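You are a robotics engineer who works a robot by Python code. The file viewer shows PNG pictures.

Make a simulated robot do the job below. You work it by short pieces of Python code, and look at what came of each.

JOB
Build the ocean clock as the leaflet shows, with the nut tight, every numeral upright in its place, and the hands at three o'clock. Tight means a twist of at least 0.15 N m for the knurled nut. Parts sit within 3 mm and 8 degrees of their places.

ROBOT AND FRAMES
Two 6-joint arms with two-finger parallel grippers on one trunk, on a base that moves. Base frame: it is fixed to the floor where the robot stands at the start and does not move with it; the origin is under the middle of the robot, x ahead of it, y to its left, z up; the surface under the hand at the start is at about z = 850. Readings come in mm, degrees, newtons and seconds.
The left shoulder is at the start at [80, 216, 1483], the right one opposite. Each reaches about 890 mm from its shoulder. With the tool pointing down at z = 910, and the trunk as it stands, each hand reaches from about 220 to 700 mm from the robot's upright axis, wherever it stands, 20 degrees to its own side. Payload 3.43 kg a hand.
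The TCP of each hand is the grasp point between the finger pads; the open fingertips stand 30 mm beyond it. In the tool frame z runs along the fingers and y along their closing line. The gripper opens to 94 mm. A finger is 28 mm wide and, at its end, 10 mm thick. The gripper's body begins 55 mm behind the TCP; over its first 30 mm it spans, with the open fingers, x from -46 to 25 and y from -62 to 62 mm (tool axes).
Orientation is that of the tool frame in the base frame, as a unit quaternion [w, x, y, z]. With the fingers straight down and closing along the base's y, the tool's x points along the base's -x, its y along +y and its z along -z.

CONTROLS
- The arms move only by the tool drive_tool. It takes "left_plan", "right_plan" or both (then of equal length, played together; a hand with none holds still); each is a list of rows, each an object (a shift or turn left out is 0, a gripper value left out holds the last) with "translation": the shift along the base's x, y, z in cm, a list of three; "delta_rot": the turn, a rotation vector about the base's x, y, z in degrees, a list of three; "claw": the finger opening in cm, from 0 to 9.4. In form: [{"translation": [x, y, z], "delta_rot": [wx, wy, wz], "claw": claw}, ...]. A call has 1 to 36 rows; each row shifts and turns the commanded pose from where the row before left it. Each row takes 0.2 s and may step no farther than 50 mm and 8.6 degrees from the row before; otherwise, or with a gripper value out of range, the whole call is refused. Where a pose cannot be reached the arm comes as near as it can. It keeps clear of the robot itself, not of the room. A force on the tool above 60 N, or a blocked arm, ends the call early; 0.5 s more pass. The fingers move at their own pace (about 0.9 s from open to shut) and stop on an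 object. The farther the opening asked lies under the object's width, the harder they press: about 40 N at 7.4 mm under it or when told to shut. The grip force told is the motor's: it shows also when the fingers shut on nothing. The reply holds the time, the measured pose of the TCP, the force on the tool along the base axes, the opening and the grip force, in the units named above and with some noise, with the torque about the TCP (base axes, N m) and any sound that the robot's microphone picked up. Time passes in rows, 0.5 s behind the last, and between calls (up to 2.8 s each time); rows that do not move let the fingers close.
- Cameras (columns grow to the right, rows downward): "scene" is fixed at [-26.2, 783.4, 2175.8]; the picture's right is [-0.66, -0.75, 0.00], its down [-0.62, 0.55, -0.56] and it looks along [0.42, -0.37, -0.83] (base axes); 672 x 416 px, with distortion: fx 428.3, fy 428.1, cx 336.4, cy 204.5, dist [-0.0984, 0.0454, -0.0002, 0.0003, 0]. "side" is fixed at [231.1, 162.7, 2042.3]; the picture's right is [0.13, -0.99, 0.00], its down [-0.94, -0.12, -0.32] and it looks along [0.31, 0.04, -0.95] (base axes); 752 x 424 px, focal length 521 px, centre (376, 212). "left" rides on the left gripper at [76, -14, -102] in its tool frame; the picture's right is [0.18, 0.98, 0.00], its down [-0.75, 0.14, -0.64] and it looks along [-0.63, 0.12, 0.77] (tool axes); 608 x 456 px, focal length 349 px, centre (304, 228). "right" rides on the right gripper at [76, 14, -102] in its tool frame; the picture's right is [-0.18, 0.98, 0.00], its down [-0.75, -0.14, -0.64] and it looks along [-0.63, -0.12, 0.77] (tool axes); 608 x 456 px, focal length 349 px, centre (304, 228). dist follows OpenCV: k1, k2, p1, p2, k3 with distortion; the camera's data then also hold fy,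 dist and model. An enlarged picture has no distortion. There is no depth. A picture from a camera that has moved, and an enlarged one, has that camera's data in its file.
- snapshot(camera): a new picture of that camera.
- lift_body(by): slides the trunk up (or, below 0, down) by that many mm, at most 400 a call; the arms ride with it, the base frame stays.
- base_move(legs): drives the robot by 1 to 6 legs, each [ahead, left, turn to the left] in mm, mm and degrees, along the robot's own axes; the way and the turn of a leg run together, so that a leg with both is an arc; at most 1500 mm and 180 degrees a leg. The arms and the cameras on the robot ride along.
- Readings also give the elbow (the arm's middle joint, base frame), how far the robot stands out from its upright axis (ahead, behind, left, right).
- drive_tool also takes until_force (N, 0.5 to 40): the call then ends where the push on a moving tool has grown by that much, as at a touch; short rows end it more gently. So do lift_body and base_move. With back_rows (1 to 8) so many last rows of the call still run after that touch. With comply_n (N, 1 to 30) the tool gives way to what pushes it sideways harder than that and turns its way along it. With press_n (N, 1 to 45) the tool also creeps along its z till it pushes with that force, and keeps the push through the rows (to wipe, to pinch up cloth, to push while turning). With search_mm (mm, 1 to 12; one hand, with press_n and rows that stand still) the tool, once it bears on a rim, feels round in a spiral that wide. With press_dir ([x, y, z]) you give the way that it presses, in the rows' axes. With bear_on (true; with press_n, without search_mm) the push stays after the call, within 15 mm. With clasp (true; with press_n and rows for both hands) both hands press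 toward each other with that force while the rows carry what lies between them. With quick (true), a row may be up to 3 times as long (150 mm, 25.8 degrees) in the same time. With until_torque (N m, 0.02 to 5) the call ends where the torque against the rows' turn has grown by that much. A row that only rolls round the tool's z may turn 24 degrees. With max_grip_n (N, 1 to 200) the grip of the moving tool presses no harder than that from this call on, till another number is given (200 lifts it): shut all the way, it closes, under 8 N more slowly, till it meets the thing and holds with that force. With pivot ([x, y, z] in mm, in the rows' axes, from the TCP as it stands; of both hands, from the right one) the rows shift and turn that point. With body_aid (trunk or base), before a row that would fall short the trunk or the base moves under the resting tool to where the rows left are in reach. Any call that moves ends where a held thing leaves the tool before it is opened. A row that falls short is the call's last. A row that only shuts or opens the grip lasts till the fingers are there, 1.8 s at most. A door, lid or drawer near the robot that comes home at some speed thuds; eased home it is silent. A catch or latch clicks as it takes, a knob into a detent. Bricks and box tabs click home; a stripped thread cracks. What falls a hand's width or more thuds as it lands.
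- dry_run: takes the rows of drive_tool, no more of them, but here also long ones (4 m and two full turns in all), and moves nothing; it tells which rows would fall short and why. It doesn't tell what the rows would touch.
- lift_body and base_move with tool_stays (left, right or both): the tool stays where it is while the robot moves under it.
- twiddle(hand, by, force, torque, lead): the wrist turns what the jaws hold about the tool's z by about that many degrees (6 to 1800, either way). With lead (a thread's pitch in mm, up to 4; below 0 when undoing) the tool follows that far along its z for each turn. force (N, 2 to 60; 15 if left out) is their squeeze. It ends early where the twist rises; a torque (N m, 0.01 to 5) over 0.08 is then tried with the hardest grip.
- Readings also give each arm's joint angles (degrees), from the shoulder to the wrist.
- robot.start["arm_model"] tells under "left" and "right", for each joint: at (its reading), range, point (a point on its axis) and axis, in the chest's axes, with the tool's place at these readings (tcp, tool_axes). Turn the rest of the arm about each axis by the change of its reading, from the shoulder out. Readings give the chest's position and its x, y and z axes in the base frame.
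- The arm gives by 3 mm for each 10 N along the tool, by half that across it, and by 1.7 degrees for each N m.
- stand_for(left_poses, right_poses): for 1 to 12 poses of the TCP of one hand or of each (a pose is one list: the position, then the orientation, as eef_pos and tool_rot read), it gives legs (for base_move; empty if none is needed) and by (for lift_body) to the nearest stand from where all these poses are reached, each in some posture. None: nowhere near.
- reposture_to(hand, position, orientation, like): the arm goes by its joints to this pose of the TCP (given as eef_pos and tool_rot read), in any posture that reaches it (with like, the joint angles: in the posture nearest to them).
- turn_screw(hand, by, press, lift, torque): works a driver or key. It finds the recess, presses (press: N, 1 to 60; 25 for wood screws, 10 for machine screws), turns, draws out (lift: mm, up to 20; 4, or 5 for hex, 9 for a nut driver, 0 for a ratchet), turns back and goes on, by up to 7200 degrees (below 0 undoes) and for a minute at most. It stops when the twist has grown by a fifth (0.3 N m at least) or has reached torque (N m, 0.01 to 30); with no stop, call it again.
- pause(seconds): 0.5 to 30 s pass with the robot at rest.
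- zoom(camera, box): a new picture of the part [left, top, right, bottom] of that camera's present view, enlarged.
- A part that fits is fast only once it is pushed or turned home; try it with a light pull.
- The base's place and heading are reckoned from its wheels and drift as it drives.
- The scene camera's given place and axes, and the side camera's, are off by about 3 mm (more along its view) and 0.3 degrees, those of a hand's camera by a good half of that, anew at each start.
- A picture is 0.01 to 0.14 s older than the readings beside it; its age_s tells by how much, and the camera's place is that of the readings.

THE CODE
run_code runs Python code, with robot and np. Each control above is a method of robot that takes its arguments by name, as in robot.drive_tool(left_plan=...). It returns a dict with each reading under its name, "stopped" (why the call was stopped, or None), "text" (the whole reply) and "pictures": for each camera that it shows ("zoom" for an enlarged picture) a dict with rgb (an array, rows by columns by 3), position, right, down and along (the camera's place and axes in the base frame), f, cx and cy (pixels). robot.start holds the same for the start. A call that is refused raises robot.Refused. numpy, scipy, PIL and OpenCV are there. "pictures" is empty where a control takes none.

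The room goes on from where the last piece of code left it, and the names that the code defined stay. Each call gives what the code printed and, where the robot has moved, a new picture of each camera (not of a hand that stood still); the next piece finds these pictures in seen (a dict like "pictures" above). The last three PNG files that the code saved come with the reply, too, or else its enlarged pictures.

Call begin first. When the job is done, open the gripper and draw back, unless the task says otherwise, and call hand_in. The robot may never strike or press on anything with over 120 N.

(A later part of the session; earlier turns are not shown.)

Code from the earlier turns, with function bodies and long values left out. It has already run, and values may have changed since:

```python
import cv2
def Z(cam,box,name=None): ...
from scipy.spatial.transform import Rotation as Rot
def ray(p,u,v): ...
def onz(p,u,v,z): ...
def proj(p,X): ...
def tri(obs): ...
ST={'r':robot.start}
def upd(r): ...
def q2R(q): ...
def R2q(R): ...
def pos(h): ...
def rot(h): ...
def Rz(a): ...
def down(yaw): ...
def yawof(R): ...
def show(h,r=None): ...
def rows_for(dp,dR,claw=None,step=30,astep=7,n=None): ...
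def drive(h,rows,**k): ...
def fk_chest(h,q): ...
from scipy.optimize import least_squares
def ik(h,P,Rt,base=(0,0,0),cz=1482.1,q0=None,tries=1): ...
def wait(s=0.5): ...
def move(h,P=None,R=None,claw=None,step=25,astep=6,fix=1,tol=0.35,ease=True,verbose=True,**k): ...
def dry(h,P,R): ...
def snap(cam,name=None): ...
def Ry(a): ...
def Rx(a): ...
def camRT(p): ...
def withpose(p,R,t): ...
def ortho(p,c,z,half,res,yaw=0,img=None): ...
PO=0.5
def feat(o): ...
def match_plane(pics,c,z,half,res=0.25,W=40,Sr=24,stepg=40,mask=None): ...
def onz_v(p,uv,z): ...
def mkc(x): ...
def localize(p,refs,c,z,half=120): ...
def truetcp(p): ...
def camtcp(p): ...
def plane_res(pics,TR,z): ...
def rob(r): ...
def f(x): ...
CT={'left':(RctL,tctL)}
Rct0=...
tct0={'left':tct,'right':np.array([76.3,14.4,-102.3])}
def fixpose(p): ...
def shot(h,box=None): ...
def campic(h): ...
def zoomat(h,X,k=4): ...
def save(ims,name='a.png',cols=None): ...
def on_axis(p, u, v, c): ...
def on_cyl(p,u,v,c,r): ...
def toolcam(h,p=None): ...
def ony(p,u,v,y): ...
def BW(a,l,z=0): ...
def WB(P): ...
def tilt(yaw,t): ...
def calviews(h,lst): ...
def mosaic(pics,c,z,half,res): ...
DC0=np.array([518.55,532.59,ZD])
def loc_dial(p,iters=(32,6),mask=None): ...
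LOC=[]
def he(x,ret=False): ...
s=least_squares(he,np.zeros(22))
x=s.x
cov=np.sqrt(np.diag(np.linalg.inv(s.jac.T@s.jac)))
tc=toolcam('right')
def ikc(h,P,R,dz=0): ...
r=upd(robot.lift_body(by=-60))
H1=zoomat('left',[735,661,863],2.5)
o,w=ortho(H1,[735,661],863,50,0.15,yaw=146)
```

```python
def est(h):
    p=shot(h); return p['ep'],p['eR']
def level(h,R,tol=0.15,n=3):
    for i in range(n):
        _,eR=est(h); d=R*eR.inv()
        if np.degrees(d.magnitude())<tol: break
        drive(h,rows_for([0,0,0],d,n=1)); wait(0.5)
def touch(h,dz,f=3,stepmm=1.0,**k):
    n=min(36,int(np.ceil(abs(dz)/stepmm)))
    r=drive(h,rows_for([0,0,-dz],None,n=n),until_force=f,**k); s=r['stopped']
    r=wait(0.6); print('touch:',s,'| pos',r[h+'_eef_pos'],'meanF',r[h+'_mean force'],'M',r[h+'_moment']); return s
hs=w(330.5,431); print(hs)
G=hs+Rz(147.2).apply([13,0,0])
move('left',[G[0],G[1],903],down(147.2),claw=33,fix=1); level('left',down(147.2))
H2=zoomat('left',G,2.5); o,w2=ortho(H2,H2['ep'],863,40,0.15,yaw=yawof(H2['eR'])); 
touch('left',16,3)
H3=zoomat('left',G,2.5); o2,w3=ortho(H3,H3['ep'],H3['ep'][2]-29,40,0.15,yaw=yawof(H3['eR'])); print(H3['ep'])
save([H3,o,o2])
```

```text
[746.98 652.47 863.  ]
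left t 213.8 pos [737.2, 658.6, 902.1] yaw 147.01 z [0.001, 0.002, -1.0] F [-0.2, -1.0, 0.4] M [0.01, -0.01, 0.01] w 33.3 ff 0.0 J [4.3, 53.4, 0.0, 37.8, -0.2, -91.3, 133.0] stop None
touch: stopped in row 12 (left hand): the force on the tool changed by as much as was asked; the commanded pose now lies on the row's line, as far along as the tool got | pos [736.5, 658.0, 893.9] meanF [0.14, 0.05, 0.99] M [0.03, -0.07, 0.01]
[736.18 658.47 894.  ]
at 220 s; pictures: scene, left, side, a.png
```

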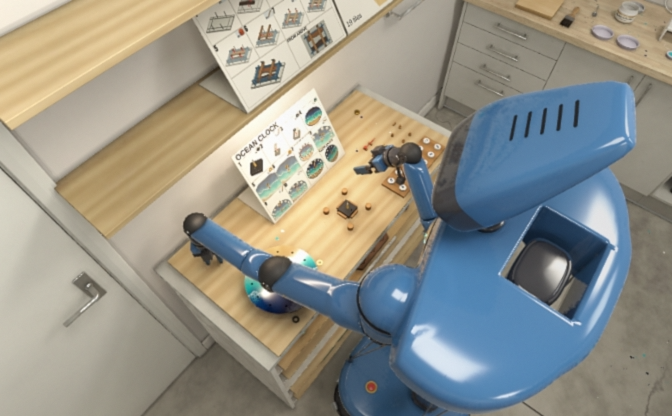

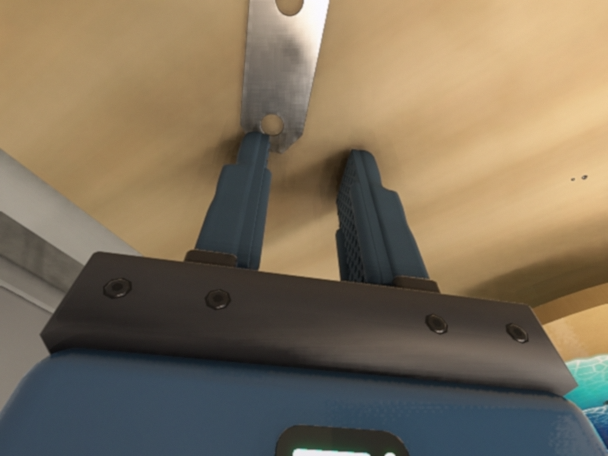

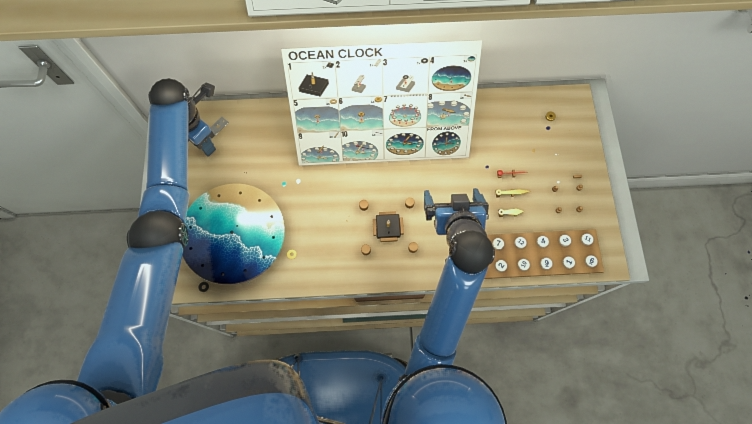

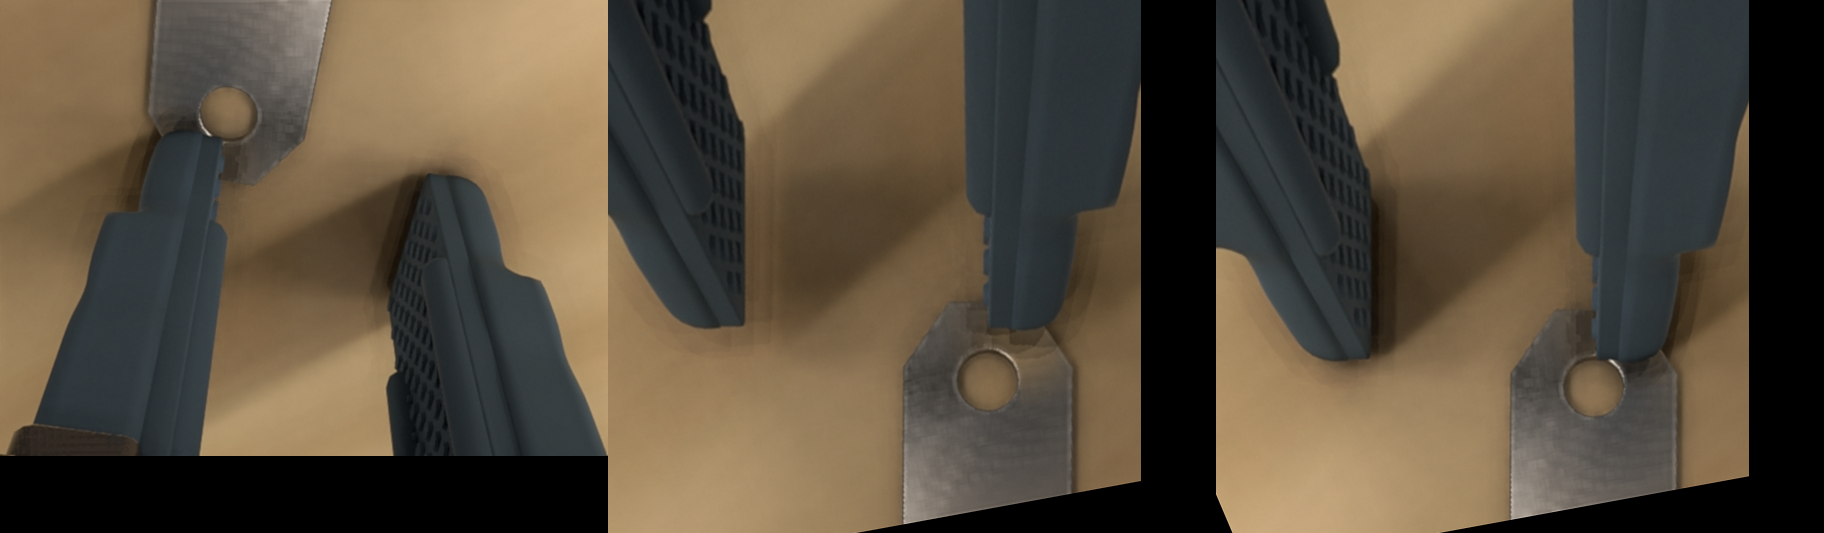

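```python
move('left',pos('left')+[0,0,30],down(147.2),fix=0)
hh=w3(377.5,387); print(hh)
G=hh-Rz(147.2).apply([43.6-13,0,0]); print(G,ikc('left',[G[0],G[1],892],down(147)))
move('left',[G[0],G[1],930],down(147.2),claw=40,fix=0)
H1=zoomat('left',[G[0],G[1],863],2)
o,w=ortho(H1,G,863,50,0.15,yaw=147.2)
save([H1,o])
```

```text
left t 222.1 pos [735.7, 660.0, 922.8] yaw 147.12 z [0.006, -0.002, -1.0] F [-0.6, 0.4, 0.7] M [-0.02, 0.0, -0.01] w 33.3 ff 0.0 J [4.4, 52.9, 0.0, 42.6, 0.2, -95.2, 132.9] stop None
[760.4  662.63 865.  ]
[786.12 646.06 865.  ] (np.float64(20.9), array([  2.,  65.,   0.,  12.,   0., -74., 135.]))
left t 223.7 pos [762.8, 652.8, 926.3] yaw 147.12 z [0.001, 0.004, -1.0] F [-0.2, 0.5, -0.3] M [-0.02, -0.01, 0.01] w 40.2 ff 0.1 J [3.1, 67.3, 0.0, 13.5, -0.2, -80.7, 134.2] stop None
at 224 s; pictures: scene, left, side, a.png
```

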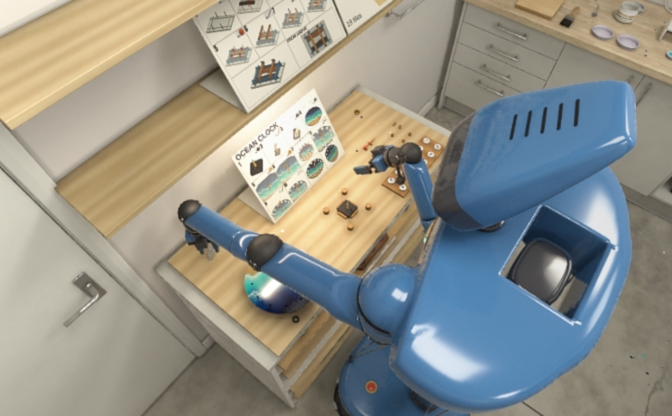

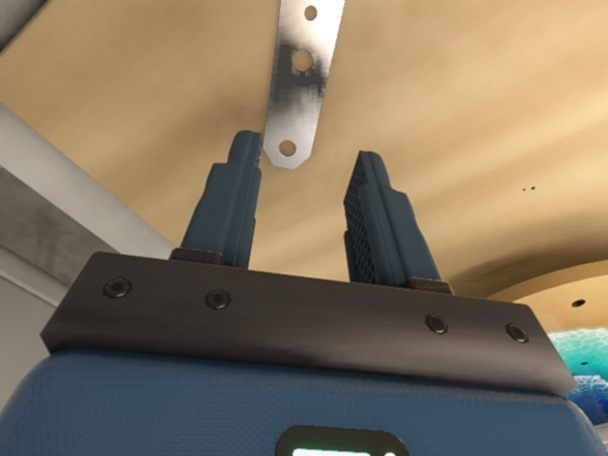

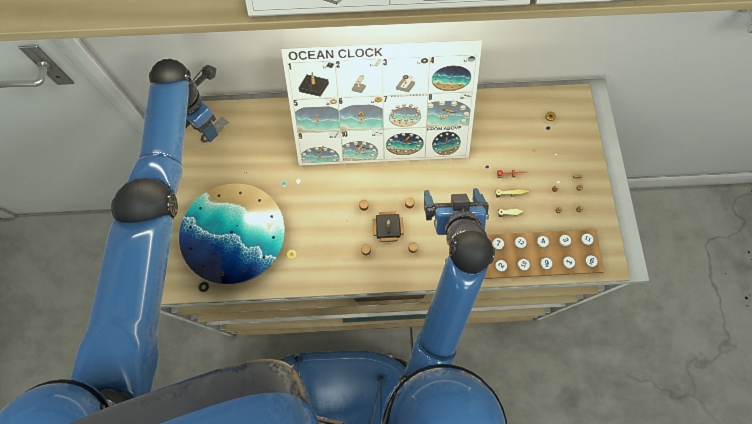

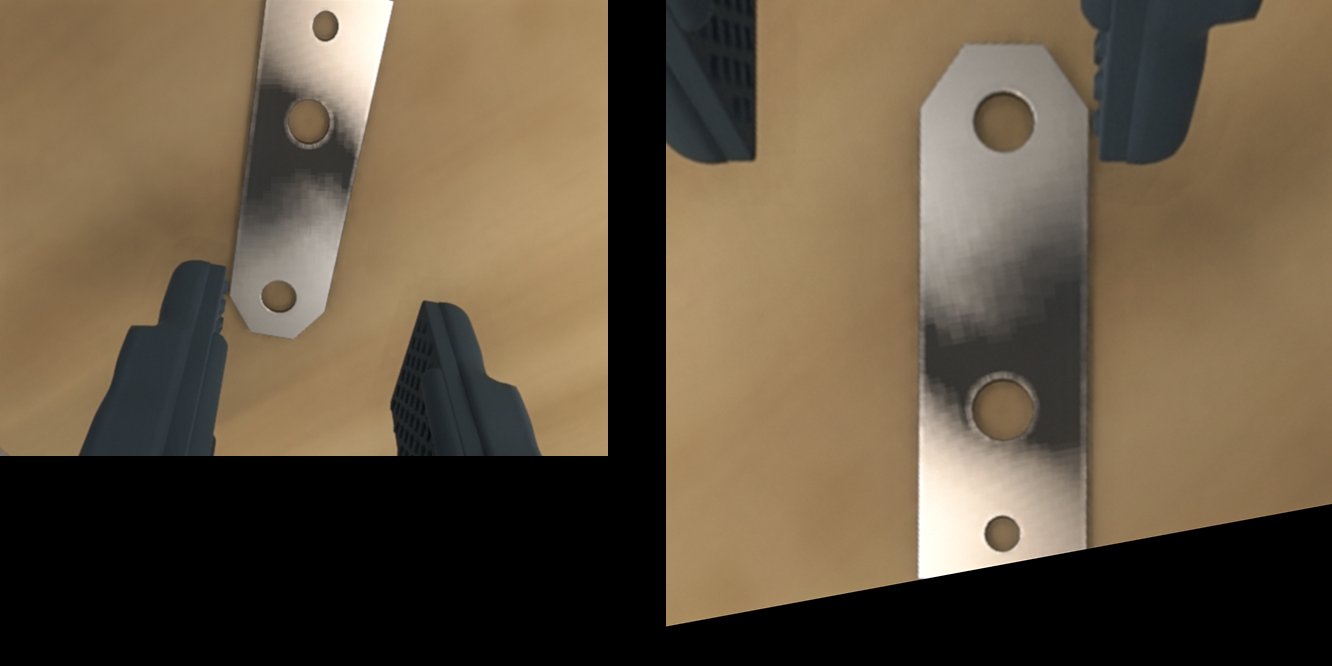

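```python
hs=w(336.5,410); print(hs)
G=hs+Rz(147).apply([14,0,0])
move('left',[735,650,1010],down(147),fix=0)
print(ikc('right',BW(640,-80,1090),tilt(10,60)))
move('right',BW(640,-80,1090),tilt(10,60),fix=0)
r=upd(robot.base_move(legs=[[25,0,0]])); print(r['stopped'],r['robot x, y, heading'])
r=upd(robot.lift_body(by=-70)); show('left'); show('right')
print(ikc('left',[G[0],G[1],891],down(147)))
move('left',[G[0],G[1],915],down(147),claw=36,fix=0)
H1=zoomat('left',[G[0],G[1],863],2)
o,w=ortho(H1,G,863,50,0.15,yaw=147)
save([H1,o])
```

```text
[796.11 640.24 863.  ]
left t 225.6 pos [735.1, 647.8, 1010.2] yaw 147.12 z [-0.001, -0.004, -1.0] F [0.4, -0.2, -1.4] M [0.01, -0.03, -0.03] w 40.2 ff 0.0 J [3.4, 54.7, 0.0, 55.0, 0.1, -109.9, 133.9] stop None
(np.float64(0.0), array([ 26.,   4.,   0., 139.,  23., -86., -16.]))
right t 227.7 pos [644.7, 32.3, 1089.5] yaw 9.98 z [0.85, 0.15, -0.504] F [-0.6, 0.1, 0.0] M [0.01, -0.01, -0.01] w 94.0 ff 0.0 J [25.9, 3.8, 0.0, 138.6, 22.4, -85.5, -15.5] stop None
stopped in leg 1: the robot was blocked (base on something outside, ahead, 0.22 m up); the commanded pose is now the measured one [98.9, 283.3, 9.6]
left t 232.7 pos [753.7, 651.3, 941.5] yaw 147.12 z [-0.001, -0.004, -1.0] F [0.3, 0.0, 0.7] M [-0.03, -0.05, 0.02] w 40.2 ff 0.2 J [3.4, 54.8, 0.0, 54.8, 0.1, -109.8, 133.9] stop None
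right t 232.7 pos [662.3, 34.5, 1020.6] yaw 9.98 z [0.854, 0.151, -0.498] F [0.1, 0.0, 1.3] M [0.01, -0.01, -0.01] w 94.0 ff 0.0 J [25.9, 3.8, 0.0, 138.6, 22.4, -85.5, -15.5] stop None
(np.float64(0.0), array([  3.,  63.,   0.,  30.,   0., -92., 135.]))
left t 234.6 pos [782.9, 647.7, 916.0] yaw 147.12 z [-0.001, -0.002, -1.0] F [-0.1, -0.2, -0.2] M [-0.02, -0.03, -0.03] w 36.4 ff 0.0 J [2.5, 62.0, 0.0, 35.3, 0.1, -97.5, 134.8] stop None
at 235 s; pictures: scene, right, left, side, a.png
```

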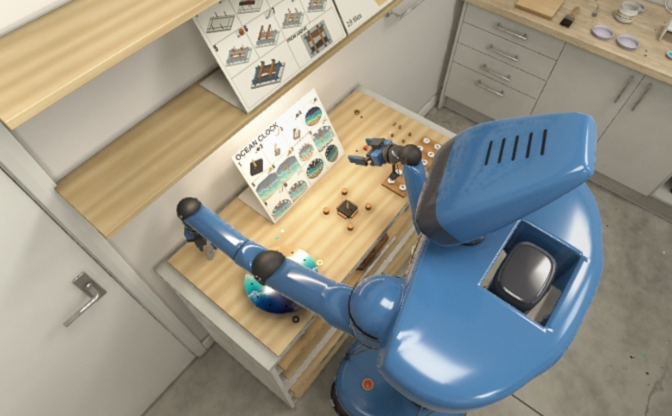

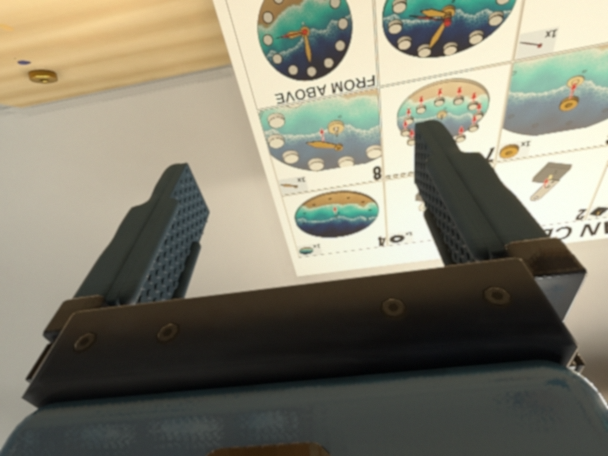

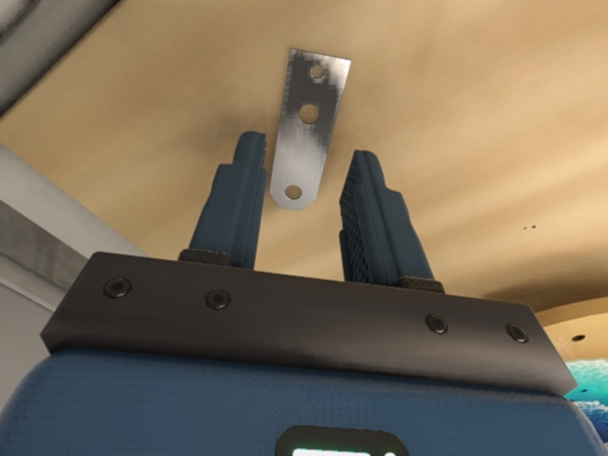

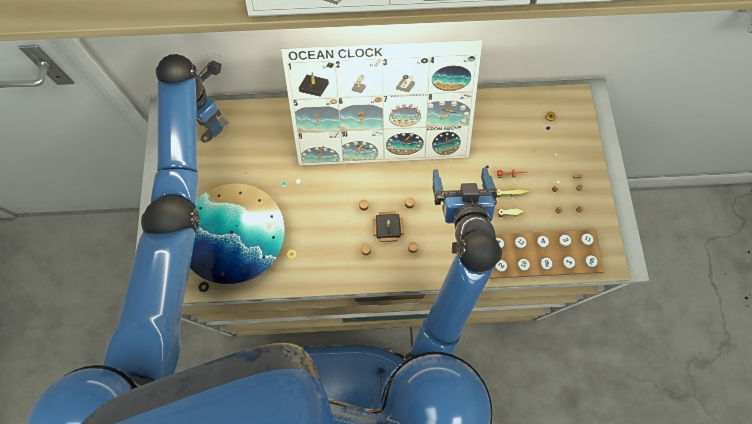

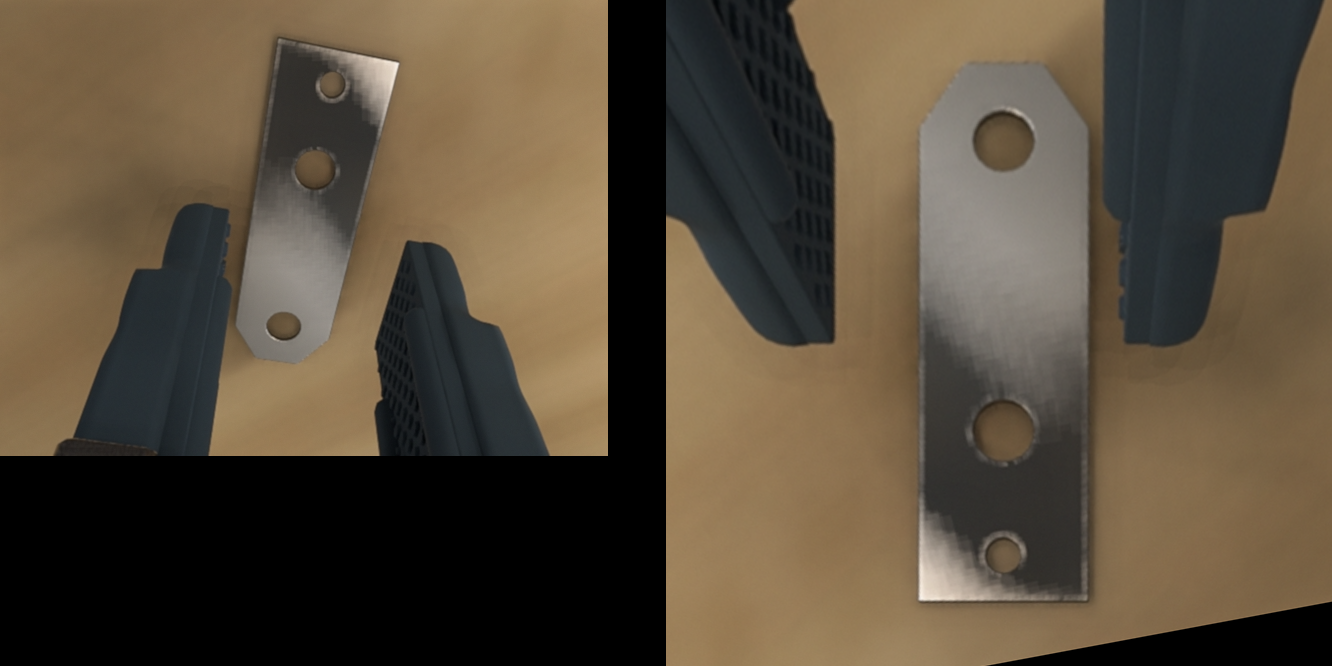

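```python
G=w(337.5,431)+Rz(147).apply([14,0,0]); print(G,H1['ep'])
d=np.r_[(G-H1['ep'])[:2],-15]
drive('left',rows_for(d,None,n=2)); wait(0.5)
touch('left',16,3)
def toolview(h,zt=29,half=40,res=0.15,k=2.5,xo=0):
    p=zoomat(h,pos(h)+rot(h).apply([xo,0,zt]),k)
    t=toolcam(h,p); t['rgb']=p['rgb']
    # ortho in the tool frame: picture up = -x tool, right = -y tool
    n=int(2*half/res); U,V=np.meshgrid(np.arange(n),np.arange(n))
    w=lambda u,v:np.stack(np.broadcast_arrays((np.asarray(v,float)-n/2)*res+xo,-(np.asarray(u,float)-n/2)*res,zt*1.0),-1)
    uv=(proj(t,w(U,V))-PO).astype(np.float32)
    return p,cv2.remap(p['rgb'],uv[...,0],uv[...,1],cv2.INTER_CUBIC),w
p,o,w=toolview('left',29); print(p['ep'],p['eR'].apply([0,0,1])); save([p,o])
```

```text
[785.33 648.05 863.  ] [783.06 648.19 915.41]
touch: stopped in row 10 (left hand): the force on the tool changed by as much as was asked; the commanded pose now lies on the row's line, as far along as the tool got | pos [785.5, 648.5, 892.5] meanF [-0.47, -0.11, 0.7] M [0.0, -0.02, -0.02]
[785.22 648.47 892.69] [-0. -0. -1.]
at 239 s; pictures: scene, left, side, a.png
```

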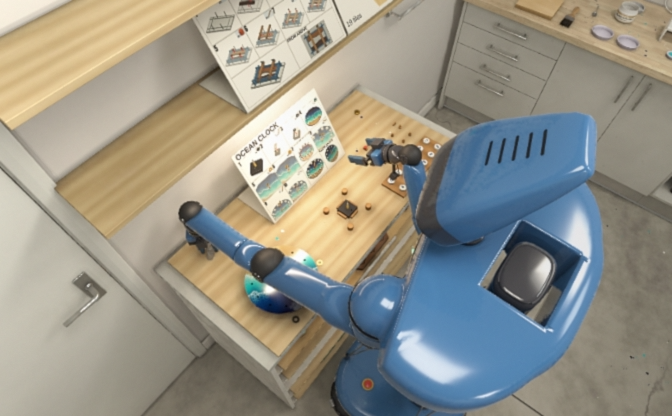

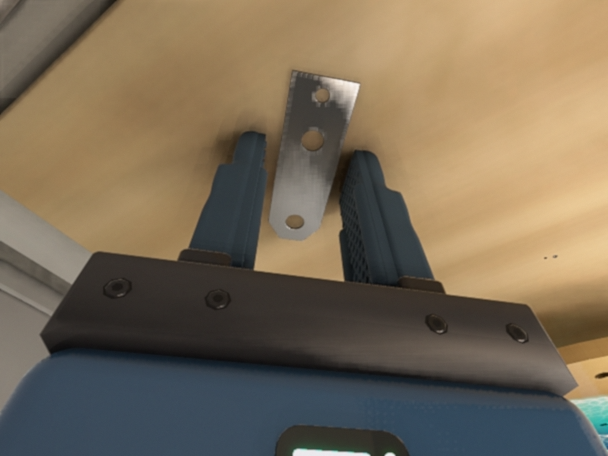

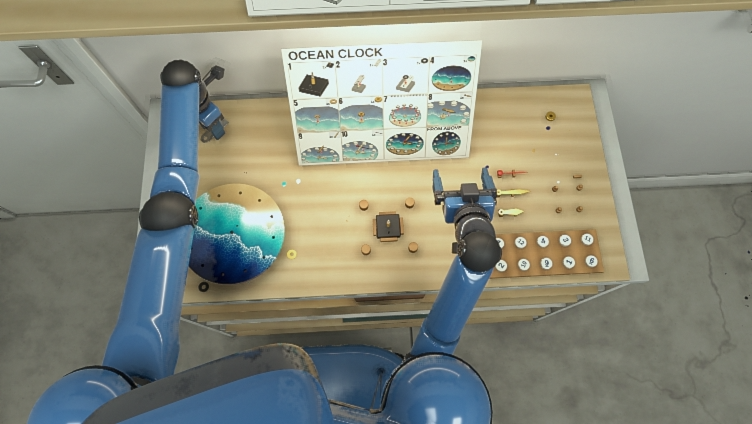

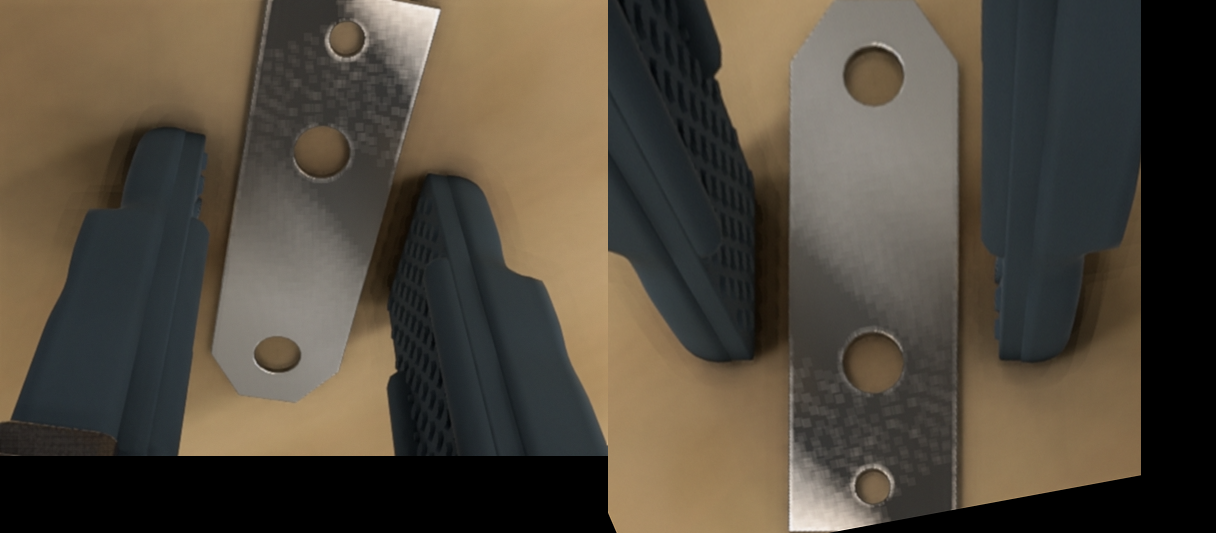

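```python
r=drive('left',[{'claw':0}]*8,max_grip_n=20,press_n=2); show('left'); 
r=wait(0.6); print(r['left_mean force'])
p1,o1,w=toolview('left',29)
r=drive('left',rows_for([0,0,6],None,n=3)+rows_for([0,0,24],None,n=3)); wait(0.6); show('left')
p2,o2,w=toolview('left',29,half=45); save([p2,o1,o2])
```

```text
left t 242.5 pos [786.7, 647.6, 892.2] yaw 147.12 z [-0.002, 0.001, -1.0] F [-1.8, 0.7, 1.1] M [0.03, -0.03, 0.02] w 25.0 ff 19.0 J [2.5, 64.1, 0.0, 27.0, 0.0, -91.3, 134.9] stop None
[-0.54, -0.15, 1.3]
left t 245.5 pos [786.2, 645.9, 922.5] yaw 147.01 z [-0.002, 0.001, -1.0] F [-0.3, -0.3, 0.7] M [0.01, -0.03, 0.03] w 25.0 ff 19.0 J [2.4, 63.3, 0.0, 33.8, 0.0, -97.3, 134.9] stop None
at 246 s; pictures: scene, left, side, a.png
```

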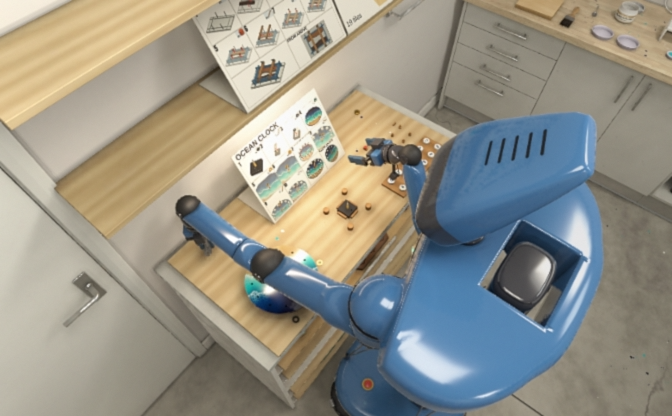

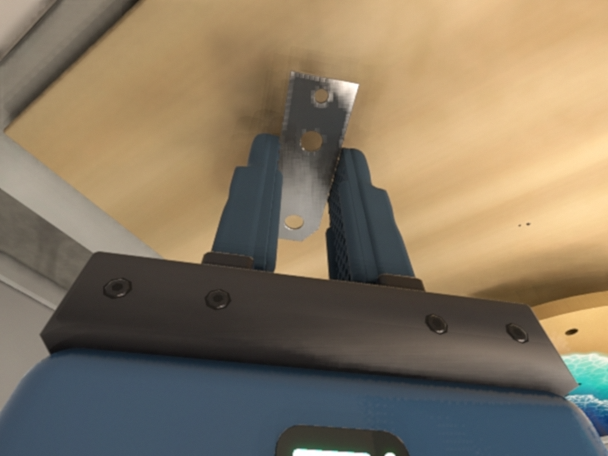

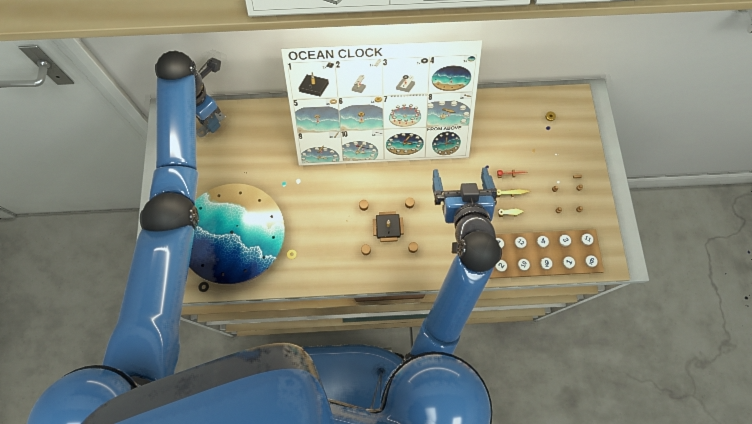

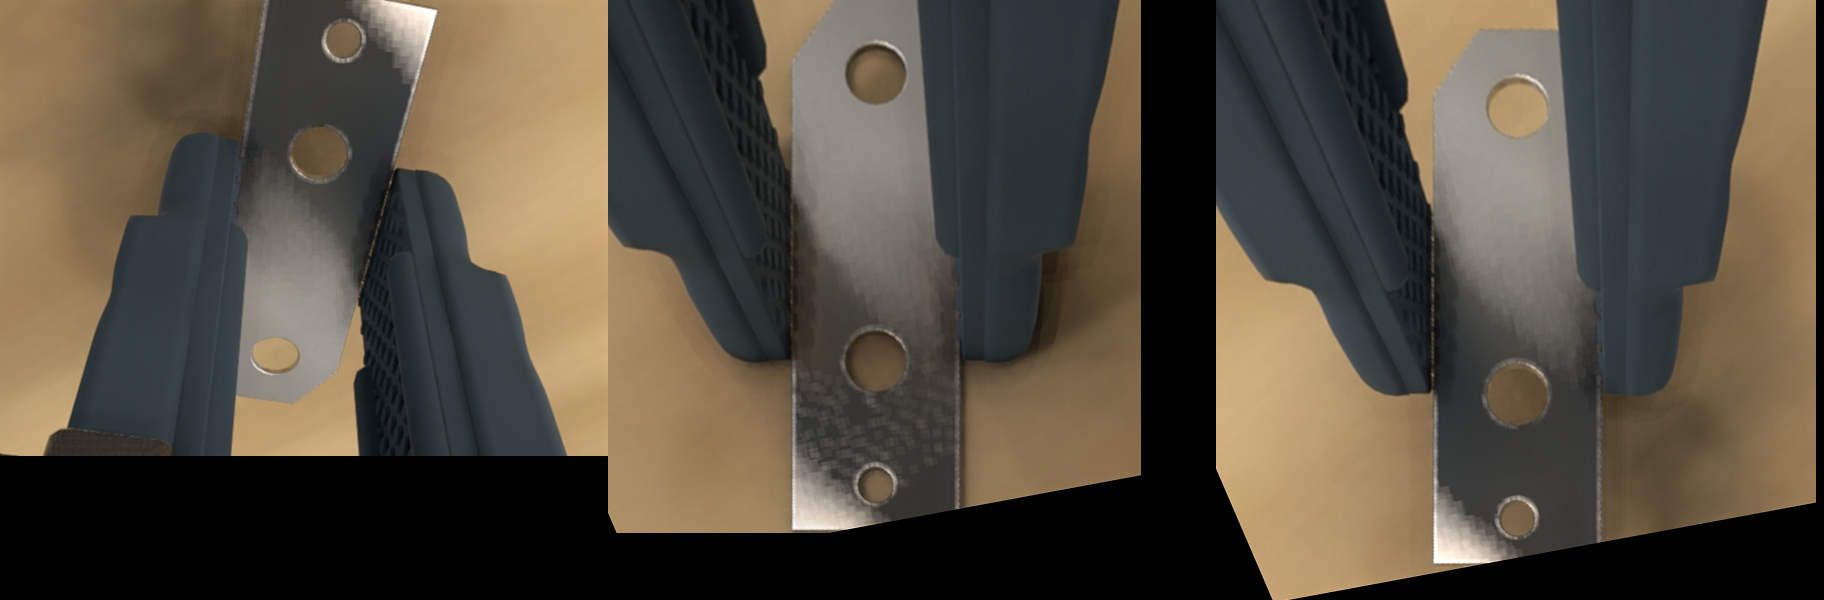

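```python
HH=w(301,394); HP=w(301,518); print(HH,HP)
move('left',[760,650,960],down(147),fix=0,verbose=False)
r=upd(robot.base_move(legs=[[-25,0,0]])); print(r['stopped'],r['robot x, y, heading'])
r=upd(robot.lift_body(by=130)); show('left')
move('left',[640,560,1000],down(80),fix=0)
move('right',BW(600,-220,1100),tilt(10,45),fix=0)
move('left',[600,350,980],down(10),fix=0)
R=down(10); P=np.array([588.6,179.1,928])-R.apply(HH); print(P,ikc('left',P,R),ikc('left',P-[0,0,50],R))
move('left',P+[0,0,15],R,fix=0); move('left',P,R,fix=0)
p=zoomat('left',[588.6,179,910],3.5); save([p])
```

```text
[14.1  -0.15 29.  ] [32.7  -0.15 29.  ]
None [69.3, 278.2, 9.6]
left t 250.8 pos [735.1, 646.3, 1086.7] yaw 147.01 z [-0.002, 0.001, -1.0] F [-1.0, 0.2, 0.1] M [0.02, 0.02, -0.01] w 25.0 ff 18.6 J [3.3, 57.0, 0.0, 53.3, 0.1, -110.5, 134.1] stop None
left t 253.1 pos [690.3, 603.9, 1043.6] yaw 113.67 z [-0.002, -0.003, -1.0] F [-0.7, 0.1, 0.6] M [-0.03, 0.0, -0.03] w 25.0 ff 18.7 J [0.3, 43.9, 0.0, 71.3, 0.1, -115.3, 103.7] stop None
right t 255.9 pos [630.0, -113.8, 1101.6] yaw 10.08 z [0.697, 0.124, -0.706] F [-0.1, 0.8, 1.7] M [0.01, -0.01, -0.01] w 94.0 ff 0.0 J [46.2, 13.9, 0.0, 122.9, 31.6, -100.4, -30.2] stop None
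left t 257.7 pos [688.2, 593.9, 1040.2] yaw 109.54 z [0.002, 0.003, -1.0] F [0.5, 0.4, -1.0] M [0.0, 0.04, -0.02] w 25.0 ff 19.5 J [-0.8, 42.9, 0.0, 72.5, -0.1, -115.2, 100.6] stop None
[602.46 181.7  957.  ] (np.float64(0.0), array([ -43.,   42.,    0.,   60.,    0., -101.,   43.])) (np.float64(0.0), array([-43.,  42.,   0.,  51.,   0., -92.,  43.]))
left t 259.1 pos [686.8, 585.9, 1037.6] yaw 107.82 z [0.006, 0.001, -1.0] F [0.3, -0.1, -0.6] M [-0.04, 0.0, -0.03] w 25.0 ff 18.6 J [-1.5, 42.2, 0.0, 73.3, 0.1, -115.2, 99.6] stop None
left t 260.7 pos [679.2, 536.1, 1025.4] yaw 96.08 z [0.006, 0.0, -1.0] F [-0.2, -0.1, 0.4] M [0.02, 0.02, 0.01] w 25.0 ff 18.6 J [-6.5, 39.5, 0.0, 76.1, 0.0, -115.2, 92.8] stop None
at 261 s; pictures: scene, right, left, side, a.png
```

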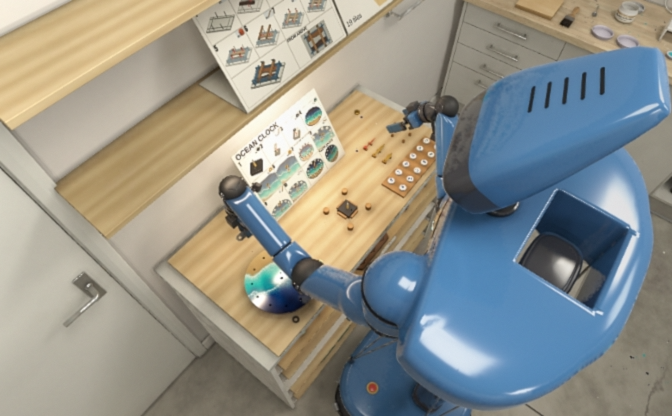

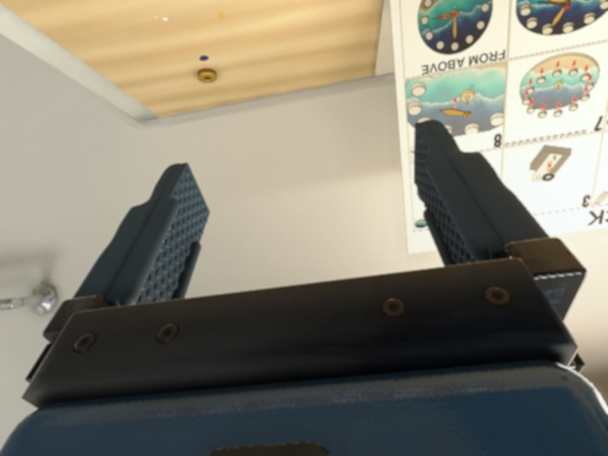

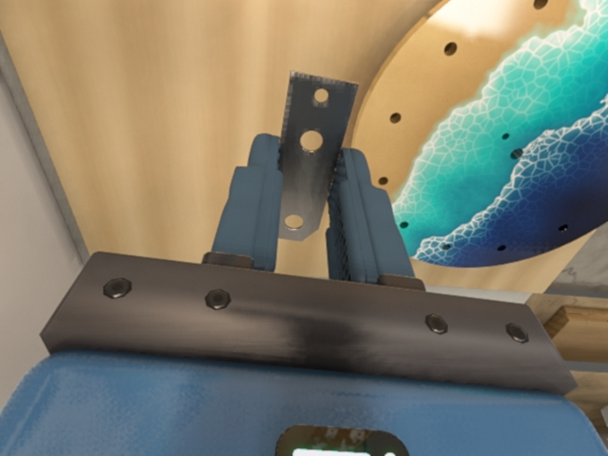

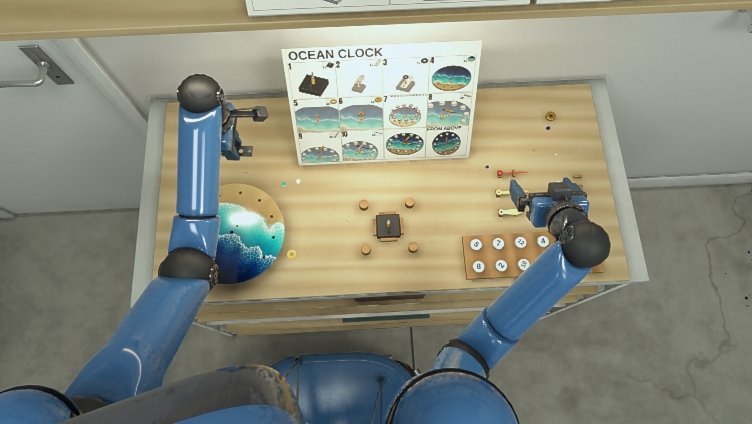

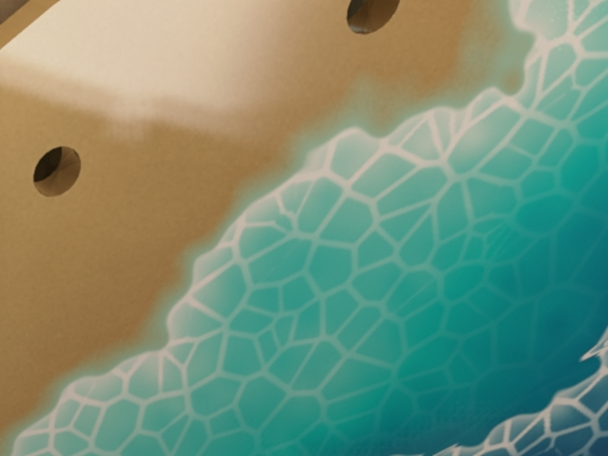

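```python
class Abort(Exception): pass
def pathok(h,P,R,n=6):
    P0,Rs=pos(h),rot(h); q=ST['r'][h+'_joint angles']; rv=(R*Rs.inv()).as_rotvec()
    for s in np.linspace(0,1,n+1)[1:]:
        e,q=ik(h,P0+(P-P0)*s,Rot.from_rotvec(rv*s)*Rs,base=ST['r']['robot x, y, heading'],cz=ST['r']['chest position'][2],q0=q)
        if e>1.5: return False,(s,e,np.round(q))
    return True,q
_move=move
def move(h,P=None,R=None,claw=None,fix=0,check=True,**k):
    P=pos(h) if P is None else np.array(P,float); R=rot(h) if R is None else R
    if check:
        ok,info=pathok(h,P,R)
        if not ok: raise Abort('path %s %s'%(h,info))
    r=_move(h,P,R,claw=claw,fix=fix,**k)
    if r['stopped']: raise Abort(r['stopped'])
    if np.linalg.norm(pos(h)-P)>6: raise Abort('short by %s'%(pos(h)-P))
    return r
move('left',[679,536,975],rot('left'))
r=upd(robot.lift_body(by=55)); show('left'); print(r['chest position'])
move('left',[600,400,975],down(10))
R=down(10); P=np.array([588.6,179.1,926])-R.apply(HH); print(P,ikc('left',P,R),ikc('left',P-[0,0,50],R))
move('left',P+[0,0,15],R); move('left',P,R)
p=zoomat('left',[588.6,179,910],3.5); save([p])
```

```text
left t 262.5 pos [679.5, 535.7, 976.4] yaw 96.08 z [0.006, 0.0, -1.0] F [-0.3, -0.4, -0.2] M [-0.01, -0.01, 0.0] w 25.0 ff 19.0 J [-6.5, 37.0, 0.0, 71.5, 0.0, -108.2, 92.8] stop None
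left t 263.8 pos [678.8, 536.2, 1030.5] yaw 96.08 z [0.006, 0.0, -1.0] F [-0.1, -0.1, -0.5] M [-0.05, -0.02, -0.02] w 25.0 ff 18.9 J [-6.4, 37.0, 0.0, 71.3, 0.0, -108.0, 92.7] stop None
[75.9, 277.8, 1437.9]
left t 268.2 pos [600.4, 399.9, 975.6] yaw 9.98 z [0.002, 0.0, -1.0] F [-0.8, -0.2, 0.7] M [0.01, 0.0, 0.0] w 25.0 ff 18.7 J [-21.9, 23.6, 0.0, 84.0, 0.0, -107.4, 22.2] stop None
[602.46 181.7  955.  ] (np.float64(0.0), array([-43.,  42.,   0.,  49.,   0., -91.,  43.])) (np.float64(0.0), array([-43.,  45.,   0.,  34.,   0., -79.,  43.]))
left t 271.8 pos [603.6, 182.2, 970.7] yaw 10.10 z [0.002, 0.0, -1.0] F [-1.2, -0.7, 0.5] M [0.0, -0.02, 0.01] w 25.0 ff 18.9 J [-43.2, 40.3, 0.0, 54.4, -0.1, -94.6, 43.5] stop None
left t 273.0 pos [602.2, 182.2, 954.3] yaw 9.76 z [-0.004, -0.004, -1.0] F [-0.9, 0.0, -0.3] M [-0.01, 0.02, -0.04] w 25.0 ff 18.9 J [-43.3, 40.4, 0.0, 51.4, 0.2, -91.9, 43.2] stop None
at 273 s; pictures: scene, right, left, side, a.png
```

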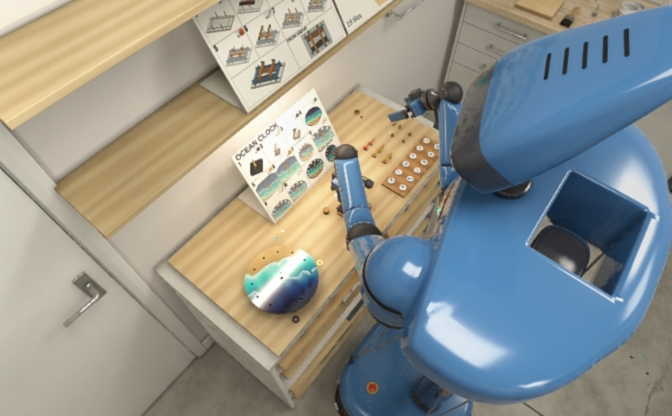

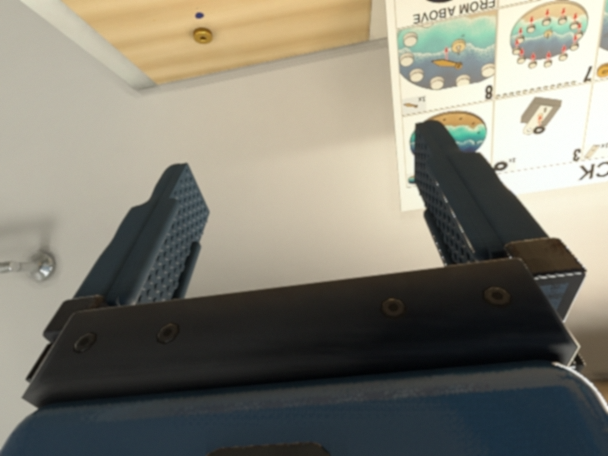

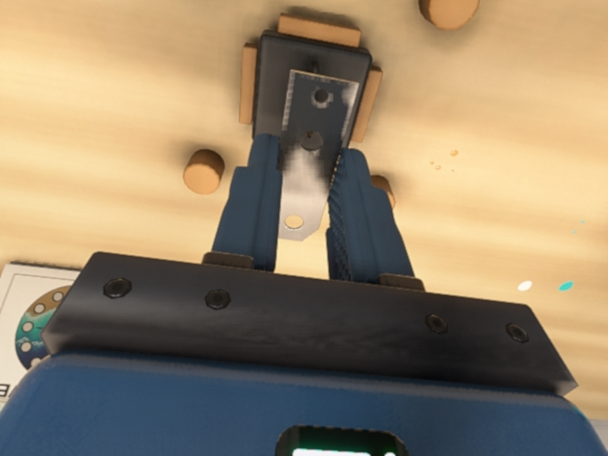

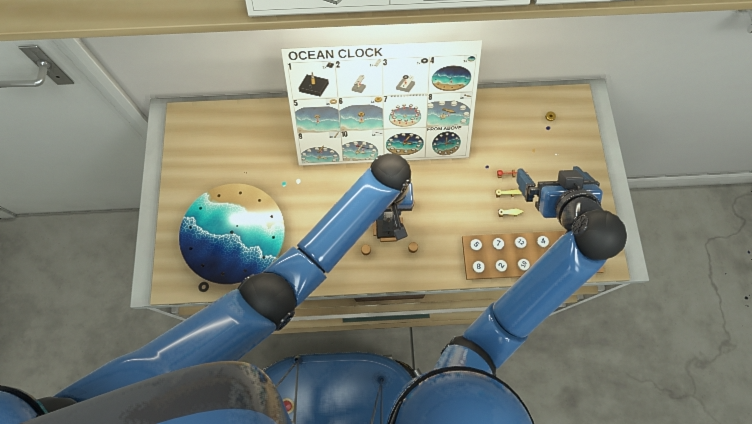

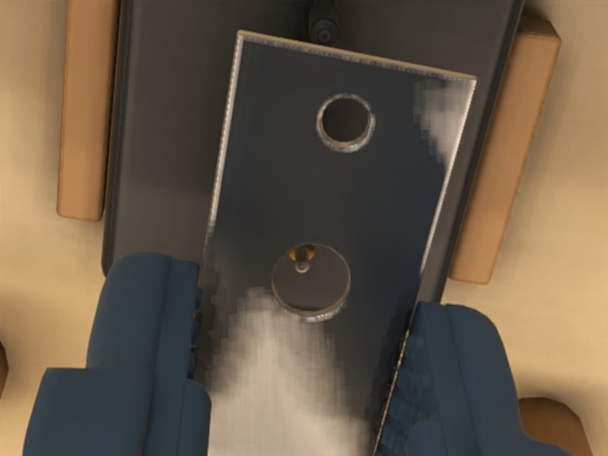

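```python
t=onz(p,302,267,918.6); pn=onz(p,324.5,35.5,888.7); hh=p['ep']+p['eR'].apply(HH); hp=p['ep']+p['eR'].apply(HP)
print(t,pn,hh,hp,np.degrees(np.arctan2(*(t-pn)[1::-1])),yawof(p['eR']))
def step(h,d,dR=None,n=None,w=0.5,**k):
    r=drive(h,rows_for(d,dR,n=n,step=6),**k)
    if r['stopped']: print('stopped:',r['stopped'])
    r=wait(w); print(h,r[h+'_eef_pos'],'meanF',r[h+'_mean force'],'M',r[h+'_moment'],'w',r[h+'_gripper_width']); return r
level('left',down(10.2))
p=zoomat('left',[588.6,179,910],3.5); hh=p['ep']+p['eR'].apply(HH)
step('left',np.r_[(t-hh)[:2],0],n=1)
step('left',[0,0,-20],until_force=2)
p=zoomat('left',[588.6,179,900],4); save([p]); print(p['ep']+p['eR'].apply(HH))
```

```text
[589.67 179.42 918.6 ] [571.4  176.01 888.7 ] [588.08 179.85 925.22] [569.75 176.7  925.3 ] 10.552448591826082 9.747940125839856
left [602.9, 180.4, 953.3] meanF [-0.12, 0.23, -0.61] M [0.03, -0.03, 0.0] w 25.0
left [603.9, 180.5, 935.0] meanF [0.27, -0.1, -0.11] M [-0.02, 0.01, 0.0] w 25.0
[590.06 178.76 905.67]
at 279 s; pictures: scene, left, side, a.png
```

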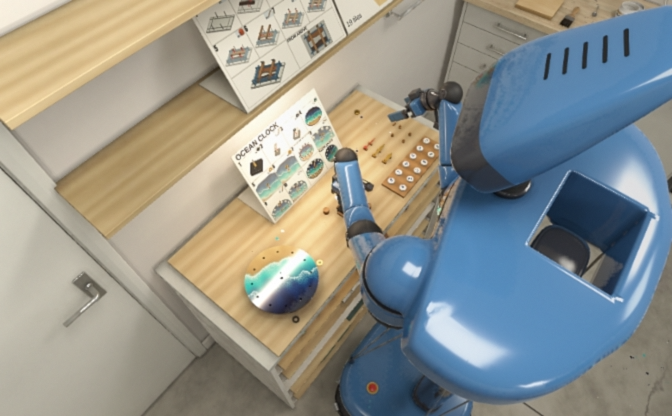

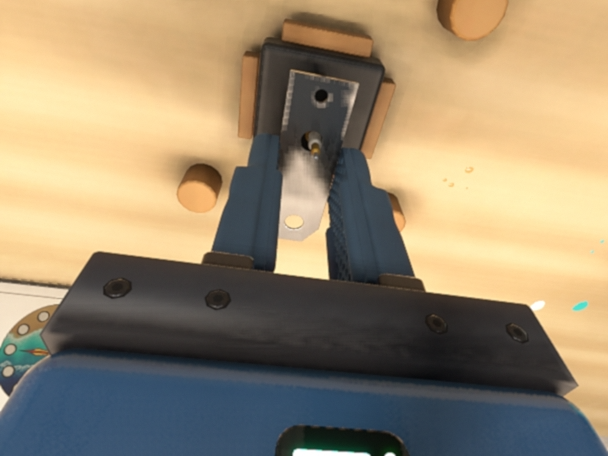

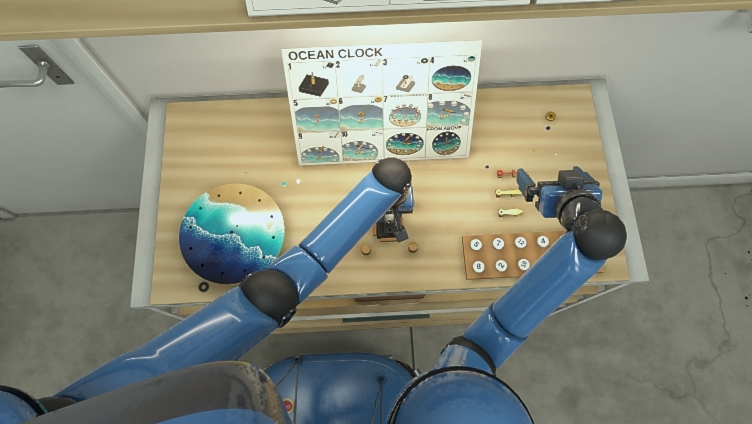

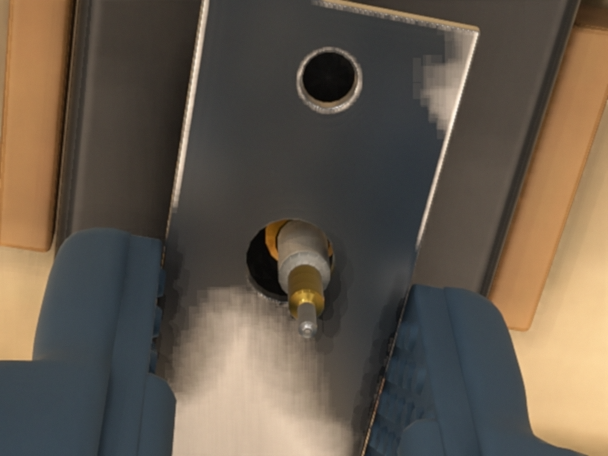

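```python
t=onz(p,308,328,918.6); hh=p['ep']+p['eR'].apply(HH); d=t-hh; print(d, onz(p,305,270,906.5)-hh)
step('left',[d[0],d[1],-3],n=2,until_force=2)
p=zoomat('left',[588.6,179,900],4); save([p]); print(p['ep']+p['eR'].apply(HH))
```

```text
[ 0.02  1.6  12.93] [-0.03  1.63  0.83]
left [604.7, 183.1, 931.3] meanF [0.27, 0.02, -0.61] M [0.01, 0.05, -0.02] w 25.0
[590.02 180.1  902.73]
at 281 s; pictures: scene, side, a.png
```

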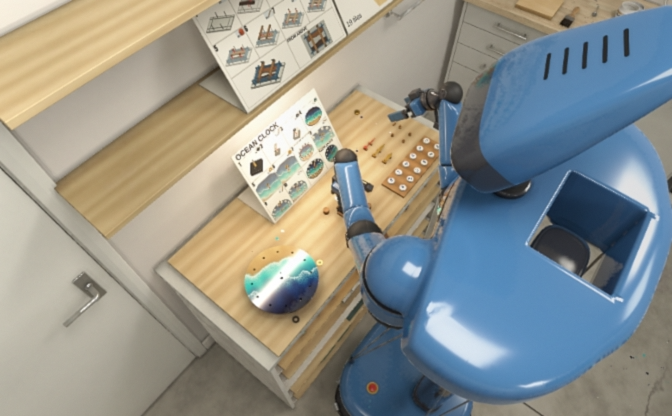

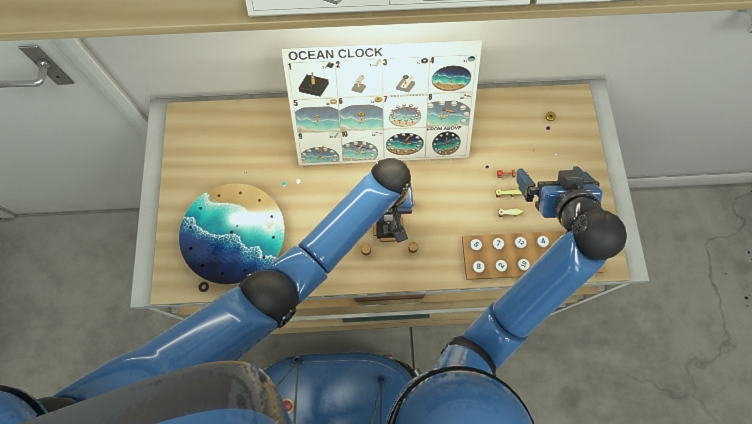

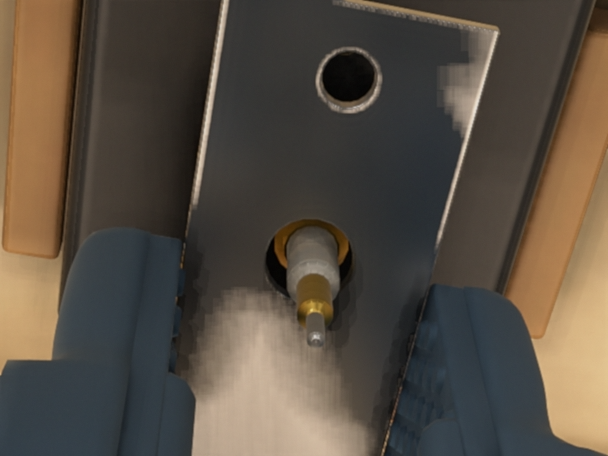

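```python
t=onz(p,315.5,338,918.6); hh=p['ep']+p['eR'].apply(HH); d=t-hh; print(d, onz(p,313,279,906.5)-hh)
step('left',[0,0,-11],n=11,until_force=1.5)
p=zoomat('left',[588.6,179,893],4); save([p]); print(p['ep']+p['eR'].apply(HH))
```

```text
[-0.03  0.28 15.87] [0.01 0.31 3.77]
left [603.2, 180.9, 921.6] meanF [0.04, -0.05, -0.29] M [0.0, 0.02, 0.02] w 25.0
[589.55 179.39 892.57]
at 284 s; pictures: scene, left, side, a.png
```

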